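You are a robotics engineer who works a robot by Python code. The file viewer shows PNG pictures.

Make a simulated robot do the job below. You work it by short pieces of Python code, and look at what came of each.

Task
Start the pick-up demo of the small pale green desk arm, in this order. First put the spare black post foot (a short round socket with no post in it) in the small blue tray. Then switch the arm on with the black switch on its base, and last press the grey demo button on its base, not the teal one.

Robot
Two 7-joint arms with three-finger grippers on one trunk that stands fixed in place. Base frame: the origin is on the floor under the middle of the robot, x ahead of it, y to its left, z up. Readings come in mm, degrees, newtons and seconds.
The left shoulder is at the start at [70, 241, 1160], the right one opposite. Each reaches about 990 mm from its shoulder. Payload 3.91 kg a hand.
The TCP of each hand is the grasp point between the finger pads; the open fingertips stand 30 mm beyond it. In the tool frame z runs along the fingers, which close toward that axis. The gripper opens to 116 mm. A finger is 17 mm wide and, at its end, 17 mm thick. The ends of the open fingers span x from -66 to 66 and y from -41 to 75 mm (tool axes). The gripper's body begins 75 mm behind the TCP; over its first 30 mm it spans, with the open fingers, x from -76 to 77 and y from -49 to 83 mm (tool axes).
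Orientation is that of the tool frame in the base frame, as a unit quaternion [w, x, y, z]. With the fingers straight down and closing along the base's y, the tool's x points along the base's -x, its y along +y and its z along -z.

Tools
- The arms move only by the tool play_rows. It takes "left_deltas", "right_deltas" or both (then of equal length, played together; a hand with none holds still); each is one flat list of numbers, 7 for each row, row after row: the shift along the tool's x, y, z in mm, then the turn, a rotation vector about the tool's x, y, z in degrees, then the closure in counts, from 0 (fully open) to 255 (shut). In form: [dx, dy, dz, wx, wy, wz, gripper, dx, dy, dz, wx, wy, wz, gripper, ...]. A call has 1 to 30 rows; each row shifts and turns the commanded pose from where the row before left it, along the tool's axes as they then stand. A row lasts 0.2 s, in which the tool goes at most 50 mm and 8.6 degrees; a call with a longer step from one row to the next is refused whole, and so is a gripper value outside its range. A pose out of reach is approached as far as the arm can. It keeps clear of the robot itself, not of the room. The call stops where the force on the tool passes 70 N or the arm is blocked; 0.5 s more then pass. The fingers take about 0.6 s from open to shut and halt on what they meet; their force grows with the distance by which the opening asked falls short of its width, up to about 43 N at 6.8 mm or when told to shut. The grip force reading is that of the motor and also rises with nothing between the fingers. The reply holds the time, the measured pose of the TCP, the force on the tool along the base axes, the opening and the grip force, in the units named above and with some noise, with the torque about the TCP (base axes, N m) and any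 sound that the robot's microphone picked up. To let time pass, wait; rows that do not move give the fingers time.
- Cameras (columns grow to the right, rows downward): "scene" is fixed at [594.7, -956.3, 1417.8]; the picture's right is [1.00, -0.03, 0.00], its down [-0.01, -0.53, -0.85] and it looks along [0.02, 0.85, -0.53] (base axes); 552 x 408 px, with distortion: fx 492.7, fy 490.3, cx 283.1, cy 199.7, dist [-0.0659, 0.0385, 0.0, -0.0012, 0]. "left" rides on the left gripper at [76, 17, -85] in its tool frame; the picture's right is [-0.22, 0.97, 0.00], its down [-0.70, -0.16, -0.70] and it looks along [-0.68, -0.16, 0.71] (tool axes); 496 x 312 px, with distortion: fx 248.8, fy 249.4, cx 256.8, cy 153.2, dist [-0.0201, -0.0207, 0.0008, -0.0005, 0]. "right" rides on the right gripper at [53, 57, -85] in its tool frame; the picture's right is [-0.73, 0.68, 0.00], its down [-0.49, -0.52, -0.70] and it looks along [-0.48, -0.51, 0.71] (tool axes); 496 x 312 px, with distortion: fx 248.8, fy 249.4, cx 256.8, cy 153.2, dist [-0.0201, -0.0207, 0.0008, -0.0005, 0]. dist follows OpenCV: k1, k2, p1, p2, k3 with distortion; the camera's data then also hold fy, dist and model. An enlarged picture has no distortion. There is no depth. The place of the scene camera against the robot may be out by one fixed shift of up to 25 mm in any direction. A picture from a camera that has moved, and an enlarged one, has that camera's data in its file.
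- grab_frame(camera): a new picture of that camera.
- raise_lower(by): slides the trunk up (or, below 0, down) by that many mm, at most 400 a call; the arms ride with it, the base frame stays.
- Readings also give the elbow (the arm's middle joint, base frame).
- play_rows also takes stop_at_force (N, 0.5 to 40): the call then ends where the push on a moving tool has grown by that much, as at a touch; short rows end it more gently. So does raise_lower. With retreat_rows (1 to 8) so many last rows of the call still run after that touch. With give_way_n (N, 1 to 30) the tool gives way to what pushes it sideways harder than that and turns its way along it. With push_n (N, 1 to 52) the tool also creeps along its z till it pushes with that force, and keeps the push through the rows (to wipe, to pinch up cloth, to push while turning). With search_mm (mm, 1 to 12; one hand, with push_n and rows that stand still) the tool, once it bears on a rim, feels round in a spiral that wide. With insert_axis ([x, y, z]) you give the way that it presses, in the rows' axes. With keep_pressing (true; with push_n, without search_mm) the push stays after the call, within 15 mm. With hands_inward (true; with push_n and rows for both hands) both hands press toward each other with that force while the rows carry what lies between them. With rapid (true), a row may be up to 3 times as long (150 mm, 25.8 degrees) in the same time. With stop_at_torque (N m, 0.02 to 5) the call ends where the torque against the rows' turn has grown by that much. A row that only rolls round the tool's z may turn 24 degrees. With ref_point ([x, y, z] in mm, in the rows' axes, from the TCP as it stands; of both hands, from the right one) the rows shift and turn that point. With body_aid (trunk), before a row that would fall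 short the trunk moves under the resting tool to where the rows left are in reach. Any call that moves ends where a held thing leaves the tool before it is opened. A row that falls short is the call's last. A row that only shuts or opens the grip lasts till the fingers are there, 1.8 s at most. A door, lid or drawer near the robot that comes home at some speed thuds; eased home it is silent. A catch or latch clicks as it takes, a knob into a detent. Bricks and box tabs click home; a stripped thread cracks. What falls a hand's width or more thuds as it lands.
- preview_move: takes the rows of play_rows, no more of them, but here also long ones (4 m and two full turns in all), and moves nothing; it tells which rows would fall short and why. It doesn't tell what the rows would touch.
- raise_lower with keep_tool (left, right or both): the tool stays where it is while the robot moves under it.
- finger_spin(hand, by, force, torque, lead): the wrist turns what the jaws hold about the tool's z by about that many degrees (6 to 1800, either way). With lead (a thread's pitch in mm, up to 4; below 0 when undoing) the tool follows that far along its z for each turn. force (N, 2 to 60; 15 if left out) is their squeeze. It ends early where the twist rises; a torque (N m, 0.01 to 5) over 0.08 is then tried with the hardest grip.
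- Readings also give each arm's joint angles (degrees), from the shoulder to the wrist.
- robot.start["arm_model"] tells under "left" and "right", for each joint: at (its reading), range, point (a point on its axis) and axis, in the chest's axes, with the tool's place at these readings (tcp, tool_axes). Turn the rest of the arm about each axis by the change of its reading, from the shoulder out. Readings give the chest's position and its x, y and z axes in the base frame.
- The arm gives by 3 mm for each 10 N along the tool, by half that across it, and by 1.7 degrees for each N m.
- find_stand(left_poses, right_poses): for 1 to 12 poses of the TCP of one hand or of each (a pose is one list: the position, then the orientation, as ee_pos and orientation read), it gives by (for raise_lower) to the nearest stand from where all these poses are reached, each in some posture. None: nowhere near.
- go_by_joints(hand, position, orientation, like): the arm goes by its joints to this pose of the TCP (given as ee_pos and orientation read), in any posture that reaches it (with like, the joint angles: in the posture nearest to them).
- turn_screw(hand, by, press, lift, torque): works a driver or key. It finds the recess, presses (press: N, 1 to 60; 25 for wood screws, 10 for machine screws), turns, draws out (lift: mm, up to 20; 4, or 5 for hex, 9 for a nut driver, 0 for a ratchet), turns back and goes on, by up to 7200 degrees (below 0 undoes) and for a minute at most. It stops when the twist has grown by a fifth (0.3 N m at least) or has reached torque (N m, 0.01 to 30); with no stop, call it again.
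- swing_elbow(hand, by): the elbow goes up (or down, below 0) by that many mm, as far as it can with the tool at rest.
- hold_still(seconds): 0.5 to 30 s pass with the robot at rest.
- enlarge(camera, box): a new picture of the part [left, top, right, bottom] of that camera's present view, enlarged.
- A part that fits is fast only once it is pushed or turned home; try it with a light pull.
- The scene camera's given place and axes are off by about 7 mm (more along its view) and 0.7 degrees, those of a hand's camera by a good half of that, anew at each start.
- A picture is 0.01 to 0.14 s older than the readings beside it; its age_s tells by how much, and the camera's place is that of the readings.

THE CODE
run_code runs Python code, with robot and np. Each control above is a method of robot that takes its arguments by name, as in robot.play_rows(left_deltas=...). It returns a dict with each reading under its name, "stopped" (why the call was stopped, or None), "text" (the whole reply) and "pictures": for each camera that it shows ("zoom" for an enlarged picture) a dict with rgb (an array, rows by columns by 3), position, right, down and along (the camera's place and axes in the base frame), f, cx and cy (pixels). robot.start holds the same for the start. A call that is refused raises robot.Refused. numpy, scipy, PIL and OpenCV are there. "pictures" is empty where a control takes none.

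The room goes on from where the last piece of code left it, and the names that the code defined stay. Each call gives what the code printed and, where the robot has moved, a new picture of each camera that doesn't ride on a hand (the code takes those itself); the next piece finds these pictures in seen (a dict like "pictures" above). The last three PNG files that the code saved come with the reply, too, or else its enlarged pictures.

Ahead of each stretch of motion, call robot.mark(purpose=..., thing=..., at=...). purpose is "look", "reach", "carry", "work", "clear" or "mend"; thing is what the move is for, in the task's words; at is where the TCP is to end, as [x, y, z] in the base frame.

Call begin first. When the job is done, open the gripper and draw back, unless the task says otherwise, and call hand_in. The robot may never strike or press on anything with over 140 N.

Request:
begin()

```text
The code runs in /workdir/runs/start0.
t: 0.0
left_ee_pos: [570.2, 34.0, 1160.1]
left_orientation: [0.0, 0.0, 1.0, -0.001]
left_ft_force: [-0.3, 1.1, 0.2]
left_ft_torque: [0.0, -0.04, 0.02]
left_opening: 116.2
left_gripper_force: 0.1
left_joint angles: [152.4, 7.3, 38.0, 90.2, 1.8, -86.0, 64.8]
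left_elbow: [263.8, 265.5, 1477.7]
right_ee_pos: [371.4, -463.1, 1079.1]
right_orientation: [-0.002, 0.0, 1.0, 0.001]
right_ft_force: [0.9, 0.0, 0.9]
right_ft_torque: [0.01, -0.01, 0.0]
right_opening: 116.0
right_gripper_force: 0.0
right_joint angles: [169.9, -8.2, -42.6, 127.0, 32.8, -61.0, -35.5]
right_elbow: [159.8, -208.5, 1518.8]
trunk travel left (down, up): [-697.0, 143.0]
chest position: [3.5, -0.1, 1159.2]
chest axes: [[1.0, 0.0, -0.0031], [0.0, 1.0, 0.0008], [0.0031, -0.0008, 1.0]]
at 0 s; pictures: scene
```

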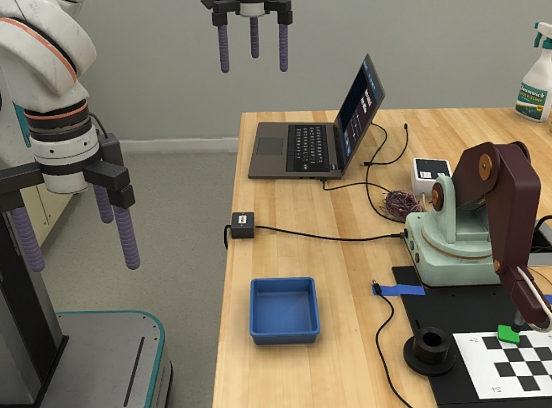

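```python
from PIL import Image
import cv2
print(robot.start.keys())
print(robot.start['arm_model'])
def save(p,name,scale=2):
    im=Image.fromarray(p['rgb']); im=im.resize((int(im.width*scale),int(im.height*scale)),Image.LANCZOS); im.save(name)
P={}
for c in ['scene','left','right']:
    r=robot.grab_frame(camera=c)
    p=r['pictures'][c]; P[c]=p
    print({k:v for k,v in p.items() if k!='rgb'})
    save(p,c+'.png')
```

```text
dict_keys(['stopped', 'text', 't', 'left_ee_pos', 'left_orientation', 'left_ft_force', 'left_ft_torque', 'left_opening', 'left_gripper_force', 'left_joint angles', 'left_elbow', 'right_ee_pos', 'right_orientation', 'right_ft_force', 'right_ft_torque', 'right_opening', 'right_gripper_force', 'right_joint angles', 'right_elbow', 'trunk travel left (down, up)', 'chest position', 'chest axes', 'pictures', 'arm_model'])
{'left': {'at': [152.42, 7.33, 37.95, 90.24, 1.82, -86.05, 64.85], 'range': [[-66.0, 170.0], [-23.0, 147.0], [-147.0, 147.0], [2.0, 144.0], [-164.0, 164.0], [-164.0, 164.0], [-172.0, 172.0]], 'point': [[66.3, 166.0, 0.4], [66.3, 241.9, 0.4], [117.0, 256.2, 98.2], [259.2, 269.6, 316.7], [365.8, 197.5, 308.4], [560.4, 35.5, 229.8], [560.8, 35.5, 174.8]], 'axis': [[0.0, -1.0, 0.0008], [-0.8878, 0.0004, 0.4601], [-0.4564, -0.1283, -0.8805], [0.4997, 0.7818, -0.3729], [-0.7343, 0.6107, 0.2964], [-0.7871, -0.3677, 0.4953], [-0.0066, 0.0009, 1.0]], 'slides': [False, False, False, False, False, False, False], 'tcp': [561.9, 35.3, 4.8], 'tool_axes': [[-1.0, -0.0001, -0.0066], [-0.0001, 1.0, -0.0009], [0.0066, -0.0009, -1.0]]}, 'right': {'at': [169.95, -8.22, -42.62, 127.0, 32.83, -60.97, -35.5], 'range': [[-66.0, 170.0], [-23.0, 147.0], [-147.0, 147.0], [2.0, 144.0], [-164.0, 164.0], [-164.0, 164.0], [-172.0, 172.0]], 'point': [[66.3, -164.1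, 0.7], [66.3, -240.1, 0.8], [85.2, -224.1, 109.0], [153.3, -208.6, 360.6], [233.3, -295.6, 309.2], [363.3, -460.4, 147.2], [363.6, -460.5, 92.2]], 'axis': [[0.0, -1.0, 0.0008], [0.9852, -0.0001, -0.1715], [0.1697, 0.1438, 0.975], [0.6491, 0.7281, -0.2204], [0.4901, -0.6218, -0.6109], [-0.5003, -0.7054, -0.5022], [0.0052, -0.0009, -1.0]], 'slides': [False, False, False, False, False, False, False], 'tcp': [364.5, -460.6, -77.8], 'tool_axes': [[-1.0, 0.0001, -0.0052], [0.0001, 1.0, -0.0009], [0.0052, -0.0009, -1.0]]}}
{'position': array([ 594.7, -956.3, 1417.8]), 'right': array([ 0.9996, -0.0268,  0.    ]), 'down': array([-0.0142, -0.5312, -0.8471]), 'along': array([ 0.0227,  0.8468, -0.5314]), 'f': 492.7, 'cx': 283.1, 'cy': 199.7, 'fy': 490.3, 'dist': array([-0.0659,  0.0385,  0.    , -0.0012,  0.    ]), 'model': 'radial', 'age_s': 0.089}
{'position': array([ 493.4,   50.8, 1245.2]), 'right': array([2.216e-01, 9.752e-01, 6.000e-04]), 'down': array([ 0.6961, -0.1586,  0.7002]), 'along': array([ 0.6829, -0.1548, -0.7139]), 'f': 248.8, 'cx': 256.8, 'cy': 153.2, 'fy': 249.4, 'dist': array([-0.0201, -0.0207,  0.0008, -0.0005,  0.    ]), 'model': 'radial', 'age_s': 0.107}
{'position': array([ 318.4, -406.6, 1163.3]), 'right': array([0.7309, 0.6825, 0.0009]), 'down': array([ 0.4873, -0.5228,  0.6994]), 'along': array([ 0.4778, -0.5107, -0.7147]), 'f': 248.8, 'cx': 256.8, 'cy': 153.2, 'fy': 249.4, 'dist': array([-0.0201, -0.0207,  0.0008, -0.0005,  0.    ]), 'model': 'radial', 'age_s': 0.102}
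at 0 s; pictures: scene.png, left.png, right.png
```

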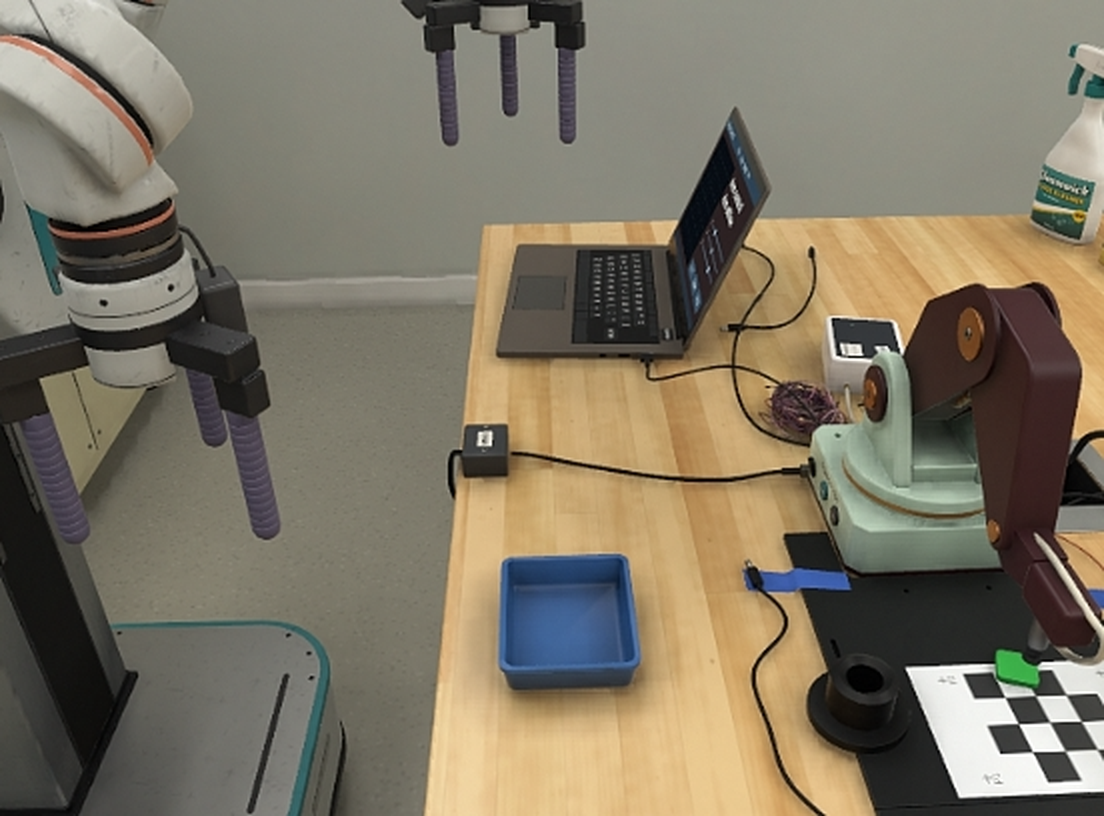

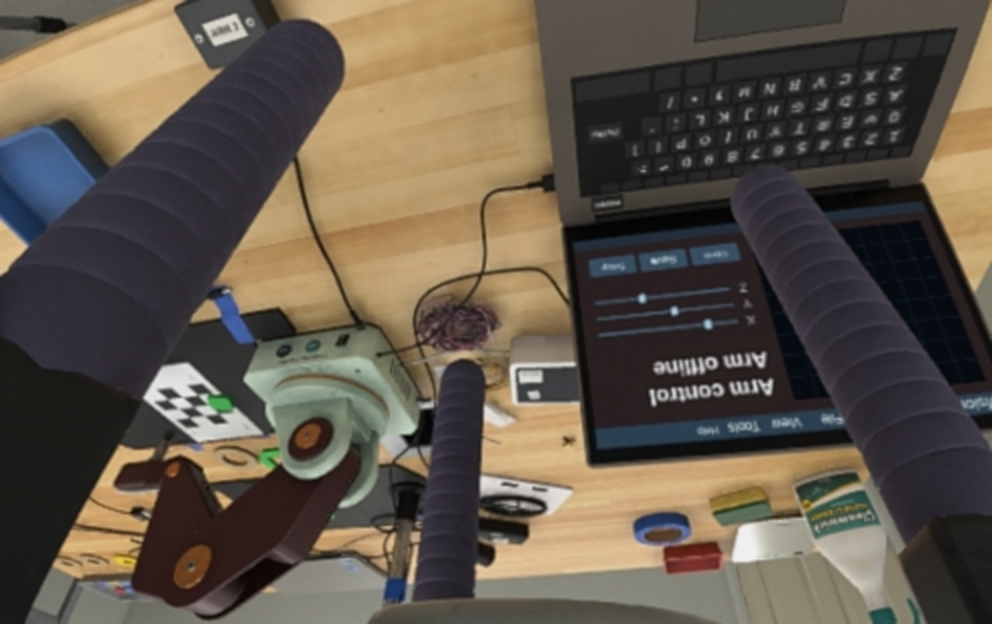

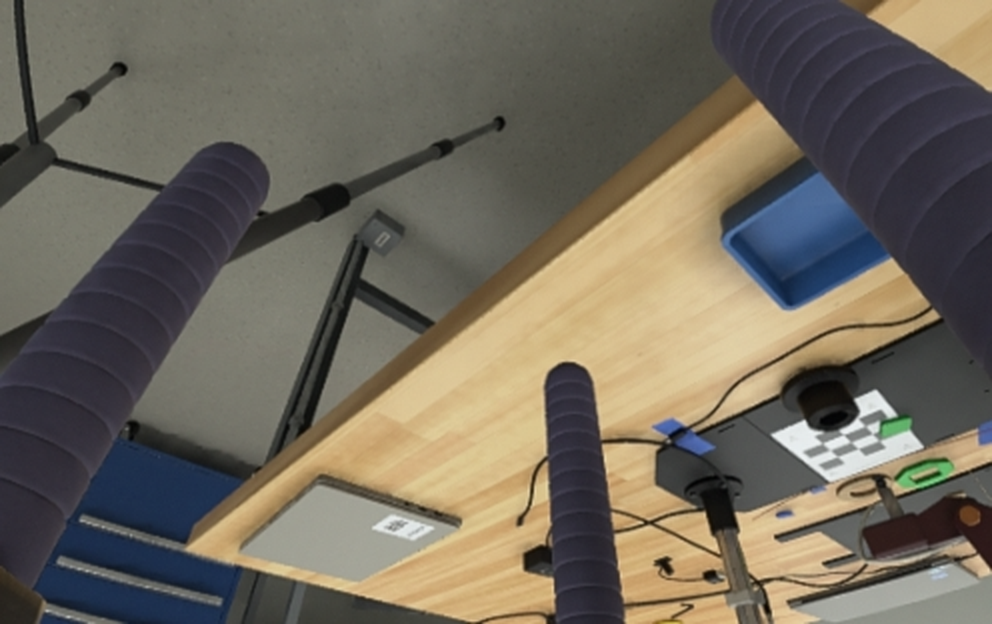

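```python
Z={}
def zoom(c,box,name):
    r=robot.enlarge(camera=c,box=box); p=r['pictures']['zoom']; Z[name]=p
    print(name,p['rgb'].shape,{k:v for k,v in p.items() if k!='rgb'})
    Image.fromarray(p['rgb']).save(name+'.png'); return p
zoom('scene',[390,200,470,300],'s_base')
zoom('left',[115,150,205,205],'l_base')
zoom('scene',[390,315,470,385],'s_foot')
```

```text
s_base (411, 552, 3) {'position': array([ 594.7, -956.3, 1417.8]), 'right': array([ 0.9996, -0.0268,  0.    ]), 'down': array([-0.0142, -0.5312, -0.8471]), 'along': array([ 0.0227,  0.8468, -0.5314]), 'f': 1990.3, 'cx': -323.2, 'cy': -1.5, 'age_s': 0.089}
l_base (312, 496, 3) {'position': array([ 493.4,   50.8, 1245.2]), 'right': array([2.216e-01, 9.752e-01, 6.000e-04]), 'down': array([ 0.6961, -0.1586,  0.7002]), 'along': array([ 0.6829, -0.1548, -0.7139]), 'f': 1351.3, 'cx': 777.5, 'cy': 23.2, 'age_s': 0.107}
s_foot (411, 552, 3) {'position': array([ 594.7, -956.3, 1417.8]), 'right': array([ 0.9996, -0.0268,  0.    ]), 'down': array([-0.0142, -0.5312, -0.8471]), 'along': array([ 0.0227,  0.8468, -0.5314]), 'f': 2783.3, 'cx': -566.0, 'cy': -659.4, 'age_s': 0.089}
at 0 s; pictures: s_base.png, l_base.png, s_foot.png
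```

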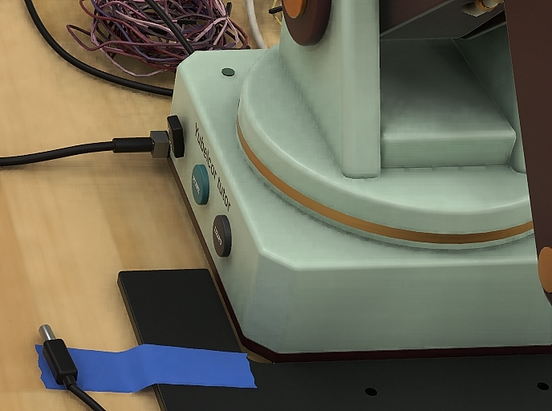

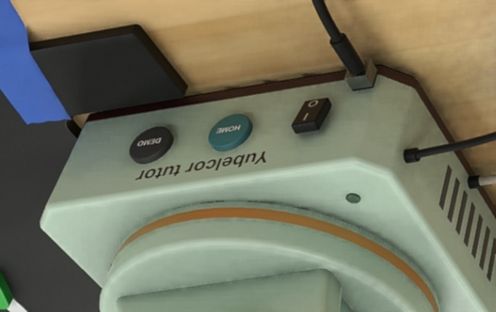

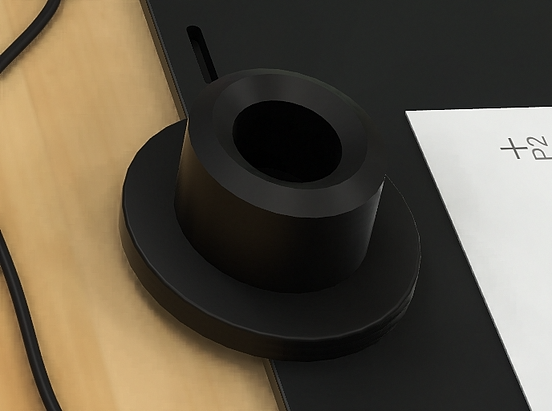

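```python
zoom('right',[375,165,455,225],'r_foot')
zoom('right',[350,70,460,165],'r_tray')
zoom('scene',[235,265,335,355],'s_tray')
```

```text
r_foot (312, 496, 3) {'position': array([ 318.4, -406.6, 1163.3]), 'right': array([0.7309, 0.6825, 0.0009]), 'down': array([ 0.4873, -0.5228,  0.6994]), 'along': array([ 0.4778, -0.5107, -0.7147]), 'f': 1257.4, 'cx': -568.0, 'cy': -59.9, 'age_s': 0.102}
r_tray (312, 496, 3) {'position': array([ 318.4, -406.6, 1163.3]), 'right': array([0.7309, 0.6825, 0.0009]), 'down': array([ 0.4873, -0.5228,  0.6994]), 'along': array([ 0.4778, -0.5107, -0.7147]), 'f': 791.9, 'cx': -235.5, 'cy': 273.5, 'age_s': 0.102}
s_tray (411, 552, 3) {'position': array([ 594.7, -956.3, 1417.8]), 'right': array([ 0.9996, -0.0268,  0.    ]), 'down': array([-0.0142, -0.5312, -0.8471]), 'along': array([ 0.0227,  0.8468, -0.5314]), 'f': 2212.7, 'cx': 267.0, 'cy': -295.2, 'age_s': 0.089}
at 0 s; pictures: r_foot.png, r_tray.png, s_tray.png
```

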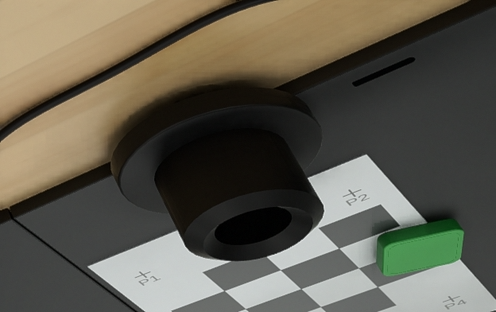

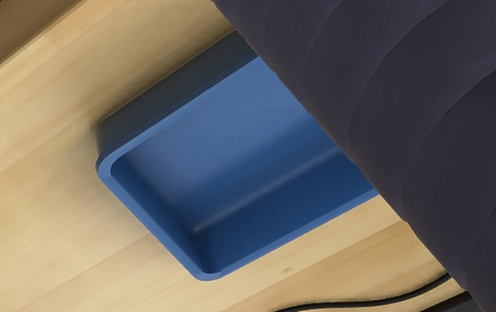

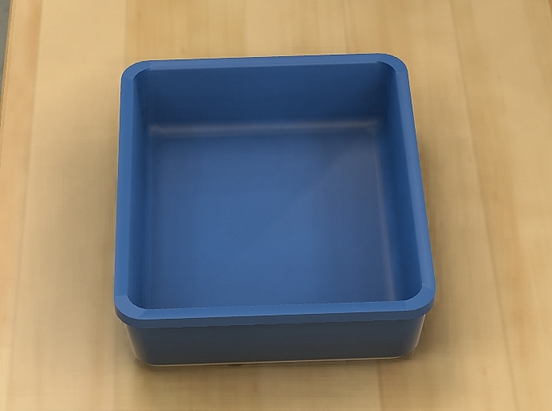

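```python
zoom('left',[135,160,185,190],'l_ctrl')
zoom('scene',[395,220,435,270],'s_ctrl')
zoom('right',[300,190,496,312],'r_post')
for n in ['l_ctrl','s_ctrl','r_post']: save(Z[n],n+'.png',2)
```

```text
l_ctrl (312, 496, 3) {'position': array([ 493.4,   50.8, 1245.2]), 'right': array([2.216e-01, 9.752e-01, 6.000e-04]), 'down': array([ 0.6961, -0.1586,  0.7002]), 'along': array([ 0.6829, -0.1548, -0.7139]), 'f': 2436.2, 'cx': 1200.1, 'cy': -57.9, 'age_s': 0.107}
s_ctrl (411, 552, 3) {'position': array([ 594.7, -956.3, 1417.8]), 'right': array([ 0.9996, -0.0268,  0.    ]), 'down': array([-0.0142, -0.5312, -0.8471]), 'along': array([ 0.0227,  0.8468, -0.5314]), 'f': 3994.0, 'cx': -800.7, 'cy': -166.5, 'age_s': 0.089}
r_post (312, 496, 3) {'position': array([ 318.4, -406.6, 1163.3]), 'right': array([0.7309, 0.6825, 0.0009]), 'down': array([ 0.4873, -0.5228,  0.6994]), 'along': array([ 0.4778, -0.5107, -0.7147]), 'f': 565.9, 'cx': -98.5, 'cy': -82.5, 'age_s': 0.102}
at 0 s; pictures: l_ctrl.png, s_ctrl.png, r_post.png
```

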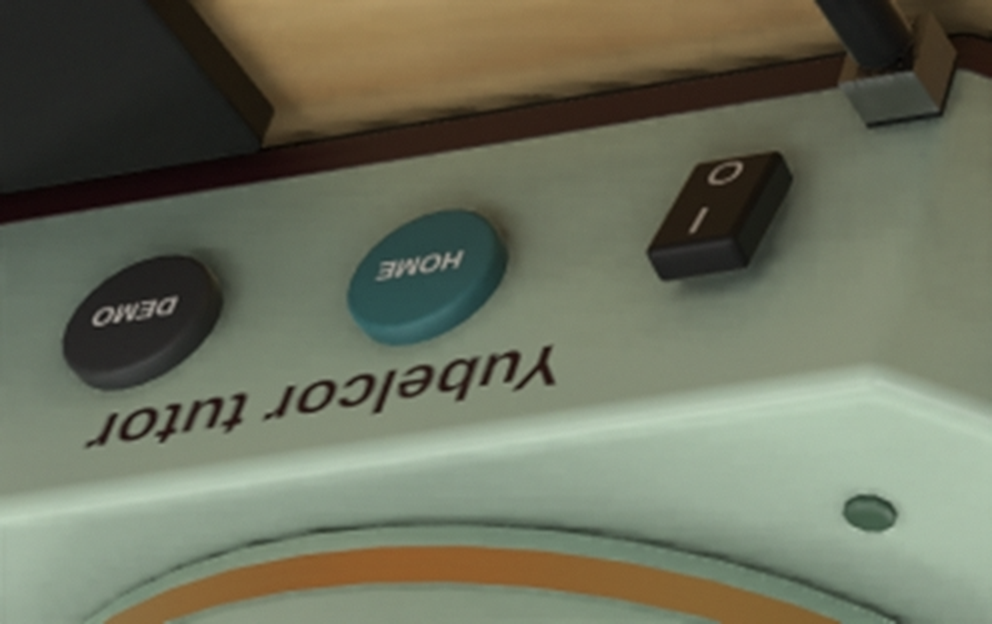

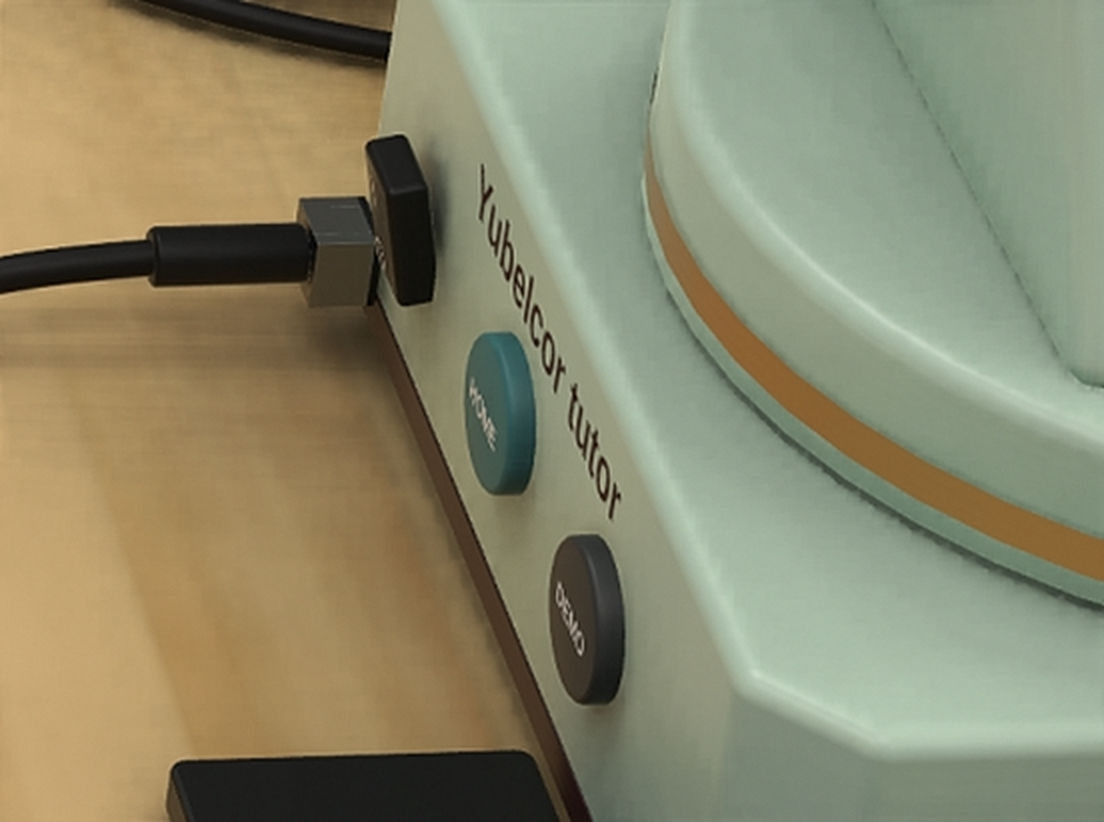

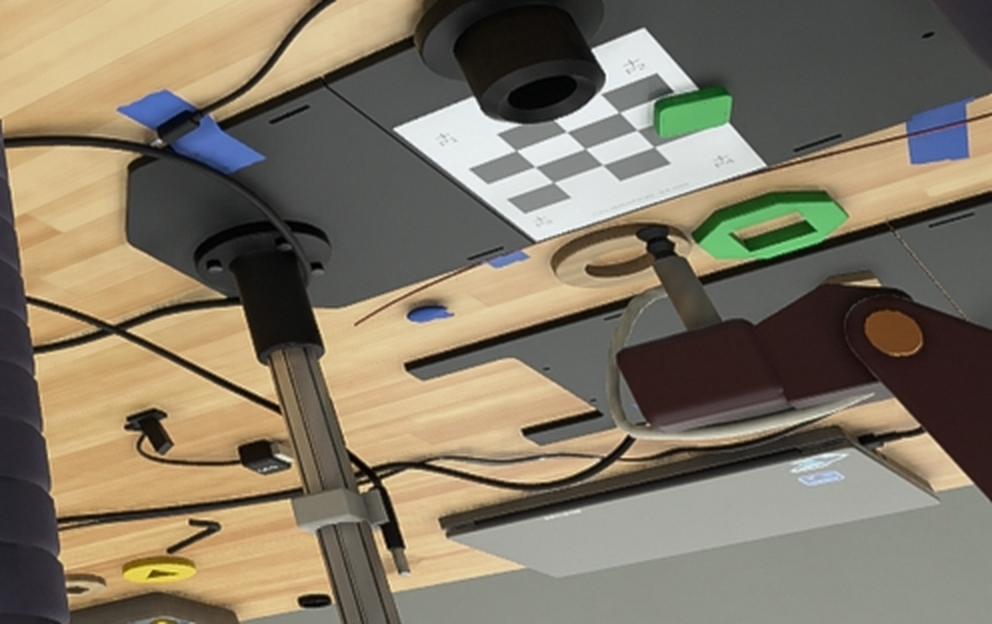

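```python
def ray(p,uv):
    u,v=uv
    if 'dist' in p:
        K=np.array([[p['f'],0,p['cx']],[0,p['fy'],p['cy']],[0,0,1]])
        x,y=cv2.undistortPoints(np.array([[[u,v]]],float),K,np.array(p['dist']))[0,0]
    else:
        x=(u-p['cx'])/p['f']; y=(v-p['cy'])/p['f']
    d=x*np.array(p['right'])+y*np.array(p['down'])+np.array(p['along'])
    return np.array(p['position'],float),d/np.linalg.norm(d)
def tri(*obs):
    A=np.zeros((3,3));b=np.zeros(3);rs=[ray(p,uv) for p,uv in obs]
    for o,d in rs:
        M=np.eye(3)-np.outer(d,d);A+=M;b+=M@o
    X=np.linalg.solve(A,b)
    return X.round(1),[round(float(np.linalg.norm(np.cross(X-o,d))),1) for o,d in rs]
def onz(p,uv,z):
    o,d=ray(p,uv); return (o+d*(z-o[2])/d[2]).round(1)
def proj(p,X):
    q=np.array(X,float)-p['position']; x=q@p['right']/(q@p['along']); y=q@p['down']/(q@p['along'])
    if 'dist' in p:
        k1,k2,p1,p2,k3=p['dist']; r2=x*x+y*y; s=1+k1*r2+k2*r2*r2
        x,y=x*s+2*p1*x*y+p2*(r2+2*x*x), y*s+p1*(r2+2*y*y)+2*p2*x*y
    return np.array([p['cx']+p['f']*x,p['cy']+p.get('fy',p['f'])*y])
print('foot top',tri((Z['s_foot'],(287,141)),(Z['r_foot'],(253,226))))
print('paper',tri((Z['s_foot'],(406,111)),(Z['r_foot'],(366,154))))
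print('slot',tri((Z['s_foot'],(193,29)),(Z['r_foot'],(412,61))))
print('slot',tri((Z['s_foot'],(212,79)),(Z['r_foot'],(356,83))))
print('tray near-left',tri((Z['s_tray'],(121,310)),(Z['r_tray'],(101,168))))
print('tray near-right',tri((Z['s_tray'],(428,304)),(Z['r_tray'],(205,279))))
print('demo',tri((Z['l_ctrl'],(67,156.5)),(Z['s_ctrl'],(285,310))))
print('home',tri((Z['l_ctrl'],(210,133)),(Z['s_ctrl'],(241.5,207.5))))
print('O',tri((Z['l_ctrl'],(362.5,86.5)),(Z['s_ctrl'],(190,125))))
print('I',tri((Z['l_ctrl'],(349,110)),(Z['s_ctrl'],(186,95))))
print('led',tri((Z['l_base'],(353,198)),(Z['s_base'],(228,72))))
print('mat corner',tri((Z['l_base'],(135,33)),(Z['s_base'],(120,271))))
print('paper L/R',tri((P['left'],(189/2,364/2)),(Z['r_foot'],(366,154))))
```

```text
foot top (array([ 814.2, -494.7,  901.4]), [4.0, 4.0])
paper (array([ 862.5, -454.6,  866.3]), [3.8, 3.8])
slot (array([ 815.6, -422.4,  865.1]), [4.6, 4.6])
slot (array([ 815.7, -440.8,  864.7]), [3.9, 3.9])
tray near-left (array([ 564.2, -460.6,  884.3]), [3.9, 3.9])
tray near-right (array([ 661.3, -461.2,  885.2]), [3.9, 3.9])
demo (array([ 846.4, -295. ,  881.3]), [3.3, 3.3])
home (array([ 846.1, -259.1,  881.4]), [3.3, 3.3])
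O (array([ 844. , -222. ,  876.7]), [3.2, 3.2])
I (array([ 842. , -222. ,  885.3]), [3.3, 3.3])
led (array([ 869.4, -209. ,  907.5]), [3.3, 3.3])
mat corner (array([ 808.8, -287.9,  856.6]), [3.1, 3.1])
paper L/R (array([ 874.3, -452.2,  859.7]), [3.6, 3.6])
at 0 s; pictures: none, as the robot has not moved
```

```python
zoom('scene',[205,20,305,90],'s_lf')
zoom('scene',[15,190,155,285],'s_rf')
zoom('left',[60,160,160,240],'l_paper')
for n in ['s_lf','s_rf','l_paper']: save(Z[n],n+'.png',2)
```

```text
s_lf (411, 552, 3) {'position': array([ 594.7, -956.3, 1417.8]), 'right': array([ 0.9996, -0.0268,  0.    ]), 'down': array([-0.0142, -0.5312, -0.8471]), 'along': array([ 0.0227,  0.8468, -0.5314]), 'f': 2694.7, 'cx': 430.4, 'cy': 1006.3, 'age_s': 0.089}
s_rf (411, 552, 3) {'position': array([ 594.7, -956.3, 1417.8]), 'right': array([ 0.9996, -0.0268,  0.    ]), 'down': array([-0.0142, -0.5312, -0.8471]), 'along': array([ 0.0227,  0.8468, -0.5314]), 'f': 1890.8, 'cx': 1045.3, 'cy': 57.0, 'age_s': 0.089}
l_paper (312, 496, 3) {'position': array([ 493.4,   50.8, 1245.2]), 'right': array([2.216e-01, 9.752e-01, 6.000e-04]), 'down': array([ 0.6961, -0.1586,  0.7002]), 'along': array([ 0.6829, -0.1548, -0.7139]), 'f': 944.5, 'cx': 816.0, 'cy': -25.7, 'age_s': 0.107}
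at 0 s; pictures: s_lf.png, s_rf.png, l_paper.png
```

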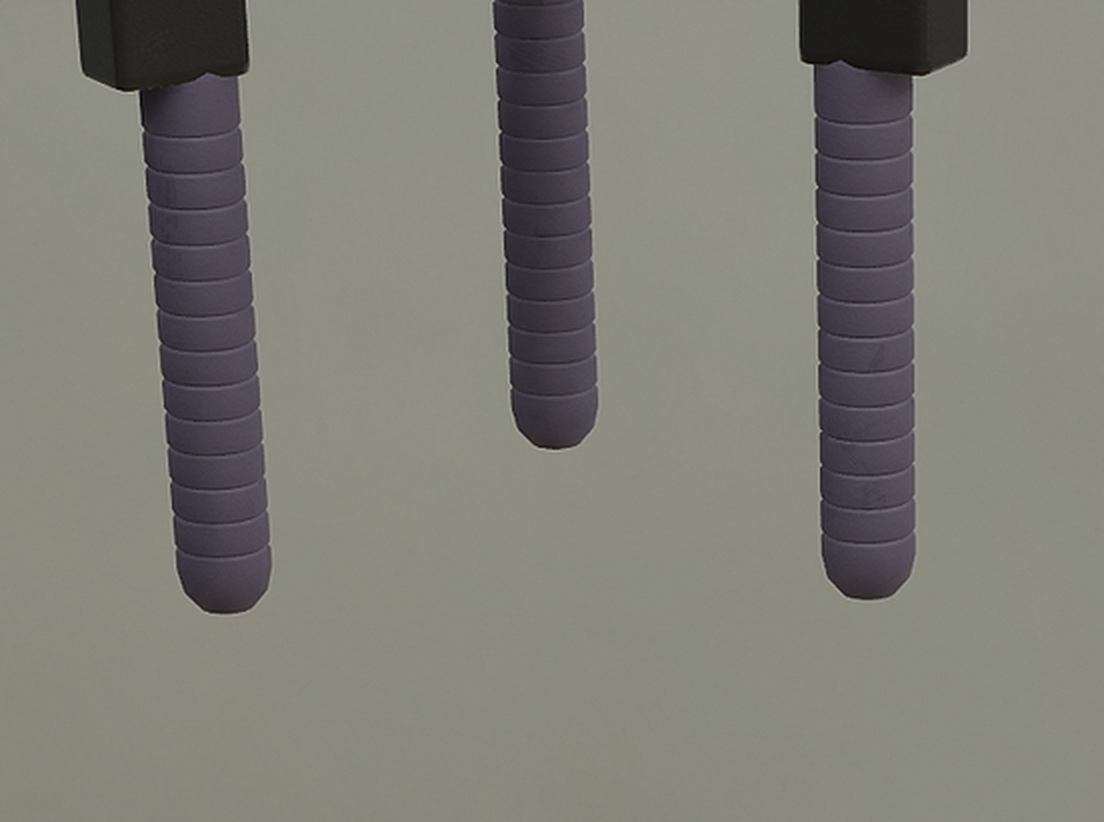

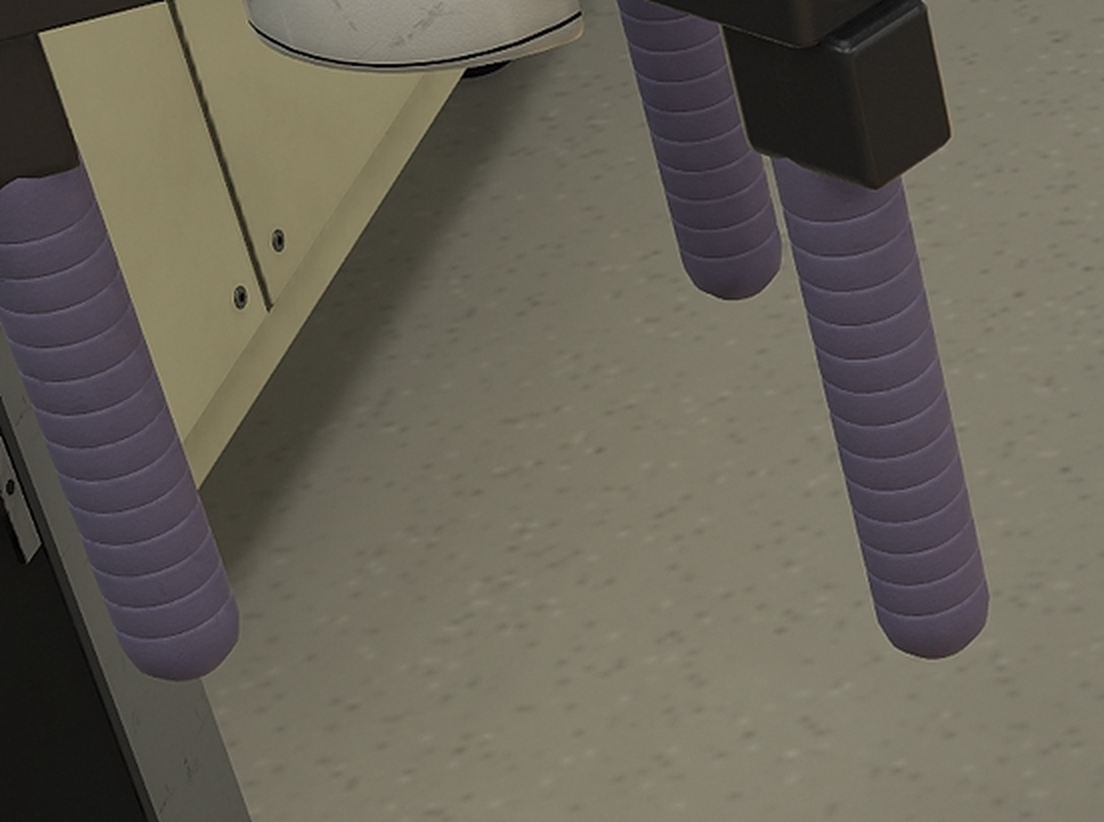

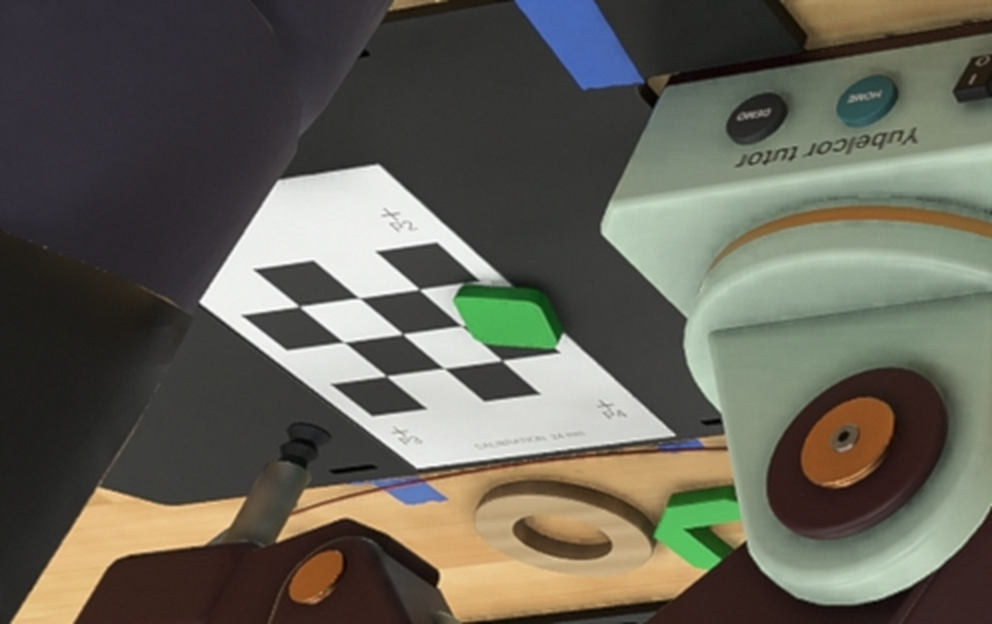

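```python
zoom('scene',[445,320,552,408],'s_paper')
zoom('right',[380,185,470,245],'r_paper')
for n in ['s_paper','r_paper']: save(Z[n],n+'.png',2)
import os
for c,n,(u,v) in [('left','lt0',(149,33)),('left','lt1',(231,191)),('left','lt2',(384,101)),('right','rt0',(113,92)),('right','rt1',(284,193)),('right','rt2',(380,30))]:
    r=robot.enlarge(camera=c,box=[u-45,v-30,u+45,v+30]); Z[n]=r['pictures']['zoom']
im=np.vstack([np.hstack([Z['lt%d'%i]['rgb'],Z['rt%d'%i]['rgb']]) for i in range(3)])
Image.fromarray(im).save('tips.png')
```

```text
s_paper (411, 552, 3) {'position': array([ 594.7, -956.3, 1417.8]), 'right': array([ 0.9996, -0.0268,  0.    ]), 'down': array([-0.0142, -0.5312, -0.8471]), 'along': array([ 0.0227,  0.8468, -0.5314]), 'f': 2190.5, 'cx': -701.9, 'cy': -543.4, 'age_s': 0.089}
r_paper (312, 496, 3) {'position': array([ 318.4, -406.6, 1163.3]), 'right': array([0.7309, 0.6825, 0.0009]), 'down': array([ 0.4873, -0.5228,  0.6994]), 'along': array([ 0.4778, -0.5107, -0.7147]), 'f': 1229.7, 'cx': -606.7, 'cy': -157.7, 'age_s': 0.102}
at 0 s; pictures: s_paper.png, r_paper.png, tips.png
```

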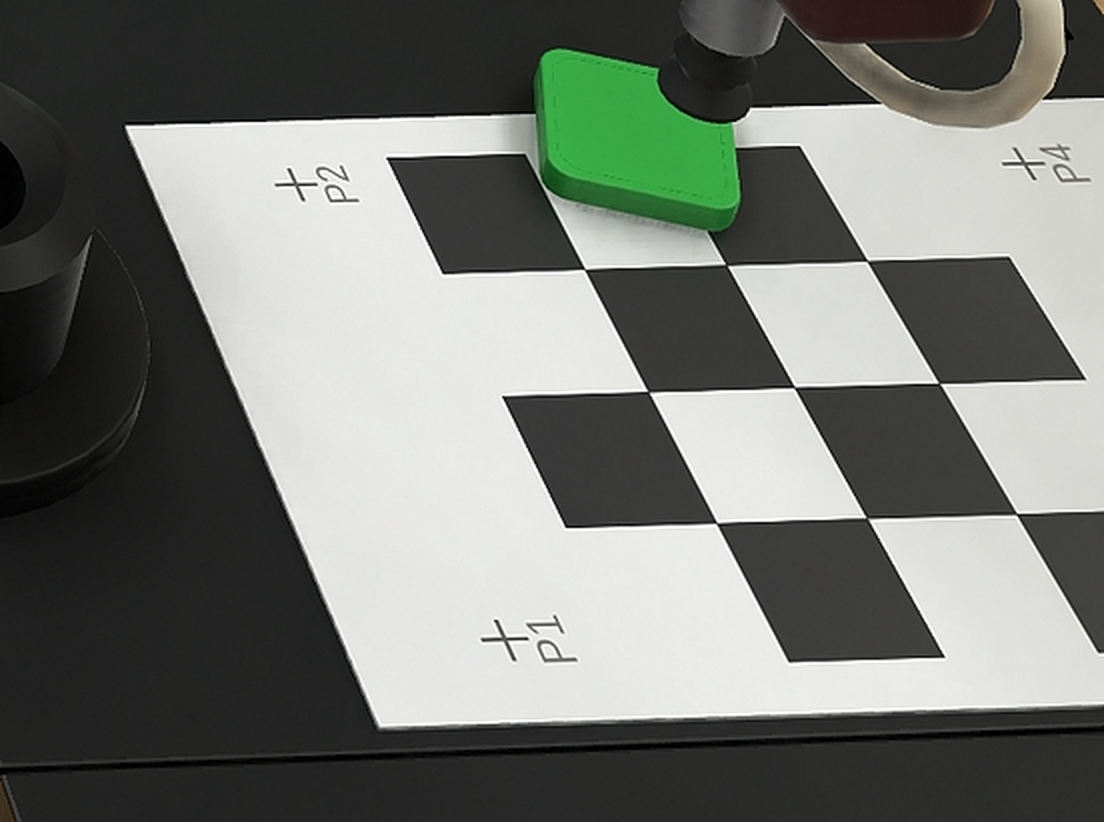

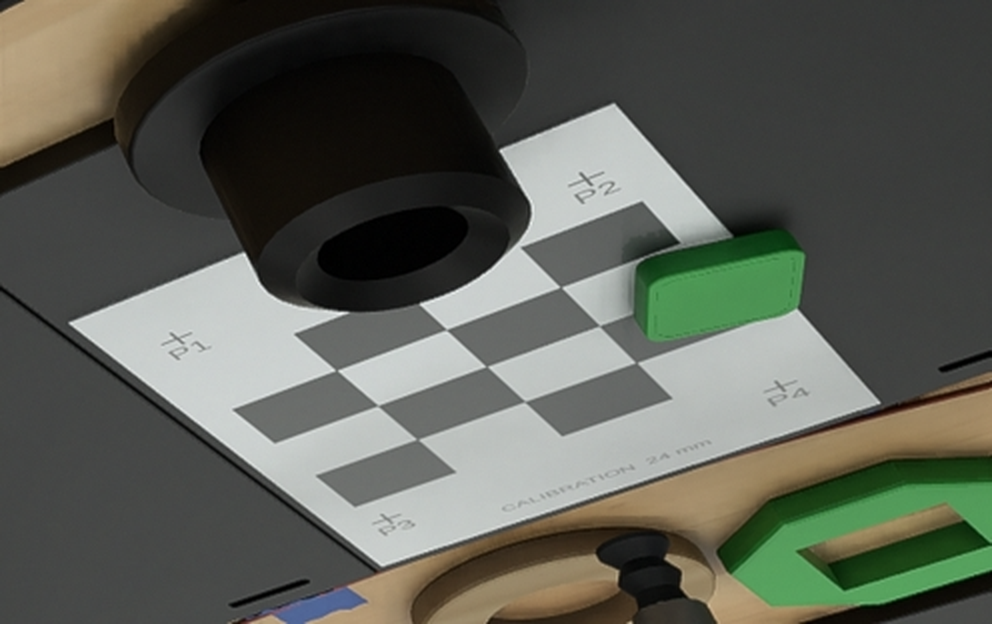

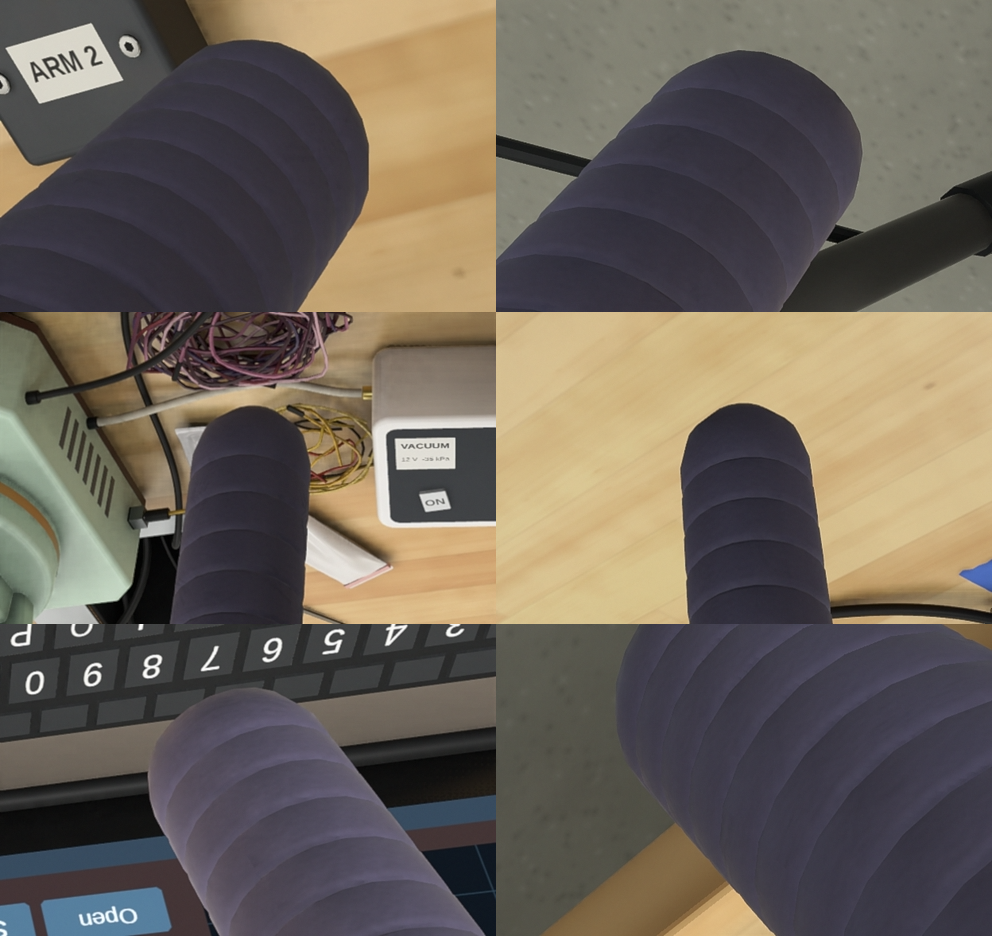

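```python
from scipy.spatial.transform import Rotation as Rot, Slerp
from scipy.optimize import least_squares
def Rq(q): return Rot.from_quat([q[1],q[2],q[3],q[0]]).as_matrix()
def qR(R):
    q=Rot.from_matrix(R).as_quat(); return [float(q[3]),float(q[0]),float(q[1]),float(q[2])]
S=robot.start
def tips(r,h):
    rad=r[h+'_opening']/2+8.5; R=Rq(r[h+'_orientation']); p=np.array(r[h+'_ee_pos'])
    return [p+R@np.array([rad*np.cos(a),rad*np.sin(a),21.5]) for a in np.radians([-30,90,210])]
for n in Z: Z[n]['cam']={'s':'scene','l':'left','r':'right'}[n[0]]
for n in P: P[n]['cam']=n
CI={'scene':0,'left':1,'right':2}
def corr(p,x):
    i=CI[p['cam']]; e=x[6*i:6*i+6]
    M=np.array([p['right'],p['down'],p['along']]).T
    q=dict(p); q['position']=np.array(p['position'])+M@e[:3]
    M2=M@Rot.from_rotvec(np.radians(e[3:])).as_matrix()
    q['right'],q['down'],q['along']=M2.T
    return q
h=lambda u,v:(u/2-0.25,v/2-0.25)
TL=tips(S,'left');TR=tips(S,'right')
known=[(Z['s_lf'],h(224,567),TL[0],.7),(Z['s_lf'],h(554,407),TL[1],.7),(Z['s_lf'],h(868,554),TL[2],.7),
(Z['s_rf'],h(178,622),TR[0],.7),(Z['s_rf'],h(730,250),TR[1],.7),(Z['s_rf'],h(932,603),TR[2],.7),
(Z['lt0'],(246,165),TL[0],.6),(Z['lt1'],(250,155),TL[2],.6),(Z['lt2'],(249,158),TL[1],.6),
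(Z['rt0'],(248,157),TR[0],.6),(Z['rt1'],(249,156),TR[2],.6)]
for p,uv,X,s in known: print(uv,proj(p,X).round(1))
ties={
'foot':[(Z['s_foot'],(287,141)),(Z['r_foot'],(253,226))],
'pc2':[(Z['s_paper'],h(126,125)),(Z['r_paper'],h(614,102)),(Z['l_paper'],h(378,164))],
'pc1':[(Z['s_paper'],h(379,727)),(Z['r_paper'],h(68,323))],
'pc4':[(Z['r_paper'],h(881,403)),(Z['l_paper'],h(677,436))],
'pc3':[(Z['r_paper'],h(380,567)),(Z['l_paper'],h(416,469))],
'P2':[(Z['s_paper'],h(296,184)),(Z['r_paper'],h(586,179)),(Z['l_paper'],h(391,214))],
'P1':[(Z['s_paper'],h(505,639)),(Z['r_paper'],h(177,338))],
'P4':[(Z['s_paper'],h(1024,163)),(Z['r_paper'],h(780,386)),(Z['l_paper'],h(605,405))],
'c11':[(Z['s_paper'],h(585,269)),(Z['r_paper'],h(562,287)),(Z['l_paper'],h(418,289))],
'c31':[(Z['s_paper'],h(718,523)),(Z['r_paper'],h(337,370)),(Z['l_paper'],h(299,307))],
'demo':[(Z['l_ctrl'],h(134,313)),(Z['s_ctrl'],h(570,620))],
'home':[(Z['l_ctrl'],h(420,266)),(Z['s_ctrl'],h(483,415))],
'O':[(Z['l_ctrl'],h(725,173)),(Z['s_ctrl'],h(380,250))],
'led':[(Z['l_base'],(353,198)),(Z['s_base'],(228,72))],
}
def bundle():
    names=list(ties); X0=np.concatenate([tri(*ties[n])[0] for n in names])
    def res(x):
        out=[x[0:3]/15,x[3:6]/.6,x[6:9]/3,x[9:12]/.35,x[12:15]/3,x[15:18]/.35]
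        def rr(p,uv,X,s):
            q=corr(p,x); d=np.linalg.norm(X-q['position'])
            return (proj(q,X)-uv)/p['f']*d/s
        for p,uv,X,s in known: out.append(rr(p,uv,X,s))
        for i,n in enumerate(names):
            for p,uv in ties[n]: out.append(rr(p,uv,x[18+3*i:21+3*i],.7))
        zs=np.array([x[20+3*names.index(n)] for n in ['pc1','pc2','pc3','pc4','P1','P2','P4','c11','c31']])
        out.append((zs-zs.mean())/.3)
        return np.concatenate(out)
    s=least_squares(res,np.r_[np.zeros(18),X0])
    C=np.linalg.inv(s.jac.T@s.jac); sd=np.sqrt(np.diag(C))
    print('rms',np.sqrt(np.mean(s.fun**2)),np.abs(s.fun).max()); print(s.x[:18].reshape(3,6).round(2))
    for i,n in enumerate(names): print(n,s.x[18+3*i:21+3*i].round(1),sd[18+3*i:21+3*i].round(1))
    return s.x[:18]
E=bundle()
```

```text
(111.75, 283.25) [126.8 243.9]
(276.75, 203.25) [293.9 168. ]
(433.75, 276.75) [451.5 241.4]
(88.75, 310.75) [ 80.3 269.7]
(364.75, 124.75) [362.9  88.1]
(465.75, 301.25) [462.1 264.6]
(246, 165) [225.1  85.1]
(250, 155) [241.4 157.7]
(249, 158) [275.4 120.8]
(248, 157) [303.7 162.7]
(249, 156) [250.2 146. ]
rms 0.525088182554331 2.034683769702008
[[ 1.46 -9.01 -8.26  0.07  0.08  0.75]
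 [ 0.95 -3.7  -6.09 -0.62 -0.37  0.03]
 [ 1.13 -0.97  6.1  -0.05  0.07 -0.07]]
foot [ 815.6 -493.1  901.5] [1.7 1.1 1.4]
pc2 [ 864.3 -453.   866. ] [1.8 1.3 1.5]
pc1 [ 863.2 -567.6  866. ] [1.9 1.2 1.5]
pc4 [1035.5 -454.7  866. ] [2.4 1.6 1.5]
pc3 [1034.4 -569.6  866.1] [2.7 1.6 1.6]
P2 [ 888.1 -466.9  866. ] [1.9 1.3 1.5]
P1 [ 887.3 -553.8  866. ] [2.  1.2 1.5]
P4 [1009.2 -468.1  866.1] [2.3 1.4 1.5]
c11 [ 927.8 -486.5  866.1] [2.  1.3 1.5]
c31 [ 927.7 -535.2  866. ] [2.1 1.3 1.5]
demo [ 845.7 -297.7  888.9] [1.4 1.3 1.2]
home [ 845.6 -261.6  888.8] [1.4 1.2 1.2]
O [ 843.8 -224.3  884. ] [1.4 1.2 1.2]
led [ 869.9 -211.7  914.5] [1.4 1.2 1.1]
at 0 s; pictures: none, as the robot has not moved
```

```python
def C(n): return corr(Z[n] if n in Z else P[n],E)
sp=C('s_paper')
for uv in [(387,158),(803,146),(1085,379),(790,661),(944,657),(1017,514)]: print(onz(sp,h(*uv),866))
print('tray near-left',tri((C('s_tray'),(121,310)),(C('r_tray'),(101,168))))
print('tray near-right',tri((C('s_tray'),(428,304)),(C('r_tray'),(205,279))))
print('mat corner',tri((C('l_base'),(135,33)),(C('s_base'),(120,271))))
for uv in [(114,290),(120,80),(408,72),(436,290),(270,57),(275,317)]: print('rim',onz(C('s_tray'),uv,890))
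for uv in [(140,364),(405,358)]: print('bottom',onz(C('s_tray'),uv,860))
f=C('s_foot')
for uv in [(232,135),(342,148),(283,100),(292,183)]: print('hole',onz(f,uv,901))
for uv in [(187,135),(386,160),(290,217)]: print('outer',onz(f,uv,900))
for uv in [(120,205),(422,250),(280,340)]: print('flange',onz(f,uv,875))
for uv in [(280,361)]: print('flange bottom',onz(f,uv,866))
print('hub bottom',onz(f,(280,293),875))
# rocker corners (front face)
lc=C('l_ctrl');sc=C('s_ctrl')
print('top -y',tri((lc,h(648,253)),(sc,h(387,188))))
print('top +y',tri((lc,h(737,241)),(sc,h(366,142))))
print('bot -y',tri((lc,h(697,162)),(sc,h(400,303))))
print('top back -y',tri((lc,h(662,281)),(sc,h(425,185))))
print('top back +y',tri((lc,h(748,268)),(sc,h(404,135))))
print('base corner',tri((C('l_base'),(48,204)),(C('s_base'),(261,254))))
print('base corner',tri((C('l_base'),(357,160)),(C('s_base'),(180,66))))
print('plug',tri((lc,h(840,88)),(sc,h(316,247))))
print('suction',tri((C('l_paper'),h(309,432)),(C('r_paper'),h(632,546))))
print('arm pivot low',tri((C('l_paper'),h(316,577)),(C('r_post'),h(892,332))))
print('arm pivot top',tri((C('left'),h(192,567)),(C('scene'),h(970,333))))
print('arm pivot shoulder',tri((C('left'),h(307,437)),(C('scene'),h(870,393))))
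print('post foot',onz(C('r_post'),h(262,255),870))
print('box',tri((C('left'),h(225,30)),(C('scene'),h(485,438))))
print('laptop top corner',tri((C('left'),h(590,467)),(C('scene'),h(770,187))))
print('laptop near corner',onz(C('scene'),h(498,352),875))
print('cable plug',onz(C('scene'),h(755,578),865))
```

```text
[ 905.  -462.1  866. ]
[ 974.8 -462.6  866. ]
[ 996.9 -511.2  866. ]
[ 927.6 -559.3  866. ]
[ 950.4 -559.6  866. ]
[ 973.7 -535.5  866. ]
tray near-left (array([ 561.6, -458.6,  890.3]), [0.5, 0.5])
tray near-right (array([ 659.8, -459.3,  888.5]), [0.0, 0.0])
mat corner (array([ 807.8, -289.9,  864.3]), [0.2, 0.2])
rim [ 558.8 -450.3  890. ]
rim [ 558.6 -349.3  890. ]
rim [ 663.1 -349.9  890. ]
rim [ 662.8 -454.9  890. ]
rim [ 613.3 -339.4  890. ]
rim [ 610.4 -464.   890. ]
bottom [ 566.  -454.7  860. ]
bottom [ 653.3 -456.1  860. ]
hole [ 802.7 -490.5  901. ]
hole [ 828.3 -495.7  901. ]
hole [ 818.5 -479.9  901. ]
hole [ 813.  -505.9  901. ]
outer [ 792.1 -489.1  900. ]
outer [ 838.2 -499.   900. ]
outer [ 809.9 -515.1  900. ]
flange [ 778.7 -488.6  875. ]
flange [ 849.2 -505.7  875. ]
flange [ 806.8 -530.4  875. ]
flange bottom [ 808.4 -529.4  866. ]
hub bottom [ 810.8 -516.9  875. ]
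top -y (array([ 841.9, -229.3,  896.4]), [0.1, 0.1])
top +y (array([ 842.3, -219.1,  895.8]), [0.2, 0.2])
bot -y (array([ 845.2, -229.5,  880.2]), [0.2, 0.2])
top back -y (array([ 846.1, -229.6,  896.9]), [0.1, 0.1])
top back +y (array([ 846.3, -219.5,  896.7]), [0.0, 0.0])
base corner (array([ 849.6, -337.5,  911.3]), [0.0, 0.0])
base corner (array([ 850.7, -201.6,  911.8]), [0.1, 0.1])
plug (array([ 841. , -211.3,  875.5]), [0.4, 0.4])
suction (array([ 927.7, -499.5,  920.9]), [0.3, 0.3])
arm pivot low (array([ 908.5, -442.7,  987.3]), [0.2, 0.2])
arm pivot top (array([ 901.5, -354.5, 1098.4]), [0.7, 0.7])
arm pivot shoulder (array([ 876.1, -253.6,  986.7]), [0.6, 0.6])
post foot [ 928.2 -679.2  870. ]
box (array([ 539.1, -158.6,  887.7]), [0.5, 0.5])
laptop top corner (array([ 841.1,   29.5, 1069.2]), [1.7, 1.7])
laptop near corner [545.9  36.8 875. ]
cable plug [ 769.7 -346.9  865. ]
at 0 s; pictures: none, as the robot has not moved
```

```python
R0=np.diag([-1.,1,-1])
def Rz(a): return Rot.from_euler('z',a,degrees=True).as_matrix()
def ori(yaw,tilt=0,az=0):
    # fingers lean by tilt toward azimuth az
    ax=np.array([np.sin(np.radians(az)),-np.cos(np.radians(az)),0])
    return Rot.from_rotvec(ax*np.radians(tilt)).as_matrix()@Rz(yaw)@R0
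def rows_from(p0,Ra,poses):
    out=[];p=np.array(p0,float);R=Ra
    for q,Rb,g in poses:
        out+=list(R.T@(np.array(q)-p))+list(np.degrees(Rot.from_matrix(R.T@Rb).as_rotvec()))+[int(round(g))]
        p=np.array(q,float);R=Rb
    return [float(v) for v in out]
pr=np.array(S['right_ee_pos']);Rr=Rq(S['right_orientation'])
for t in [0,6,9,12,15,20]:
    R=ori(-19,t,-19)
    r=robot.preview_move(right_deltas=rows_from(pr,Rr,[([800,-490,980],R,0),([815,-493.5,905],R,0)]))
    print(t,R[:,2].round(2),r['text'])
    print('   ',robot.find_stand(right_poses=[[815,-493.5,905]+qR(R)])['text'])
```

```text
0 [ 0.  0. -1.] right hand would fall short: row 1, 2 (row 1: the arm is stretched; short by 8.0 mm and 0.0 degrees; no clear posture reaches the last pose from here; it does with the tool turned by [-10.0, -28.0, 0.0] degrees about the base axes; with body_aid the robot looks for a place from which the rows are in reach)
    by: None
6 [ 0.1  -0.03 -0.99] every row is in reach
    by: None
9 [ 0.15 -0.05 -0.99] every row is in reach
    by: None
12 [ 0.2  -0.07 -0.98] every row is in reach
    by: None
15 [ 0.24 -0.08 -0.97] every row is in reach
    by: None
20 [ 0.32 -0.11 -0.94] every row is in reach
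    by: 0.0
at 0 s; pictures: scene
```

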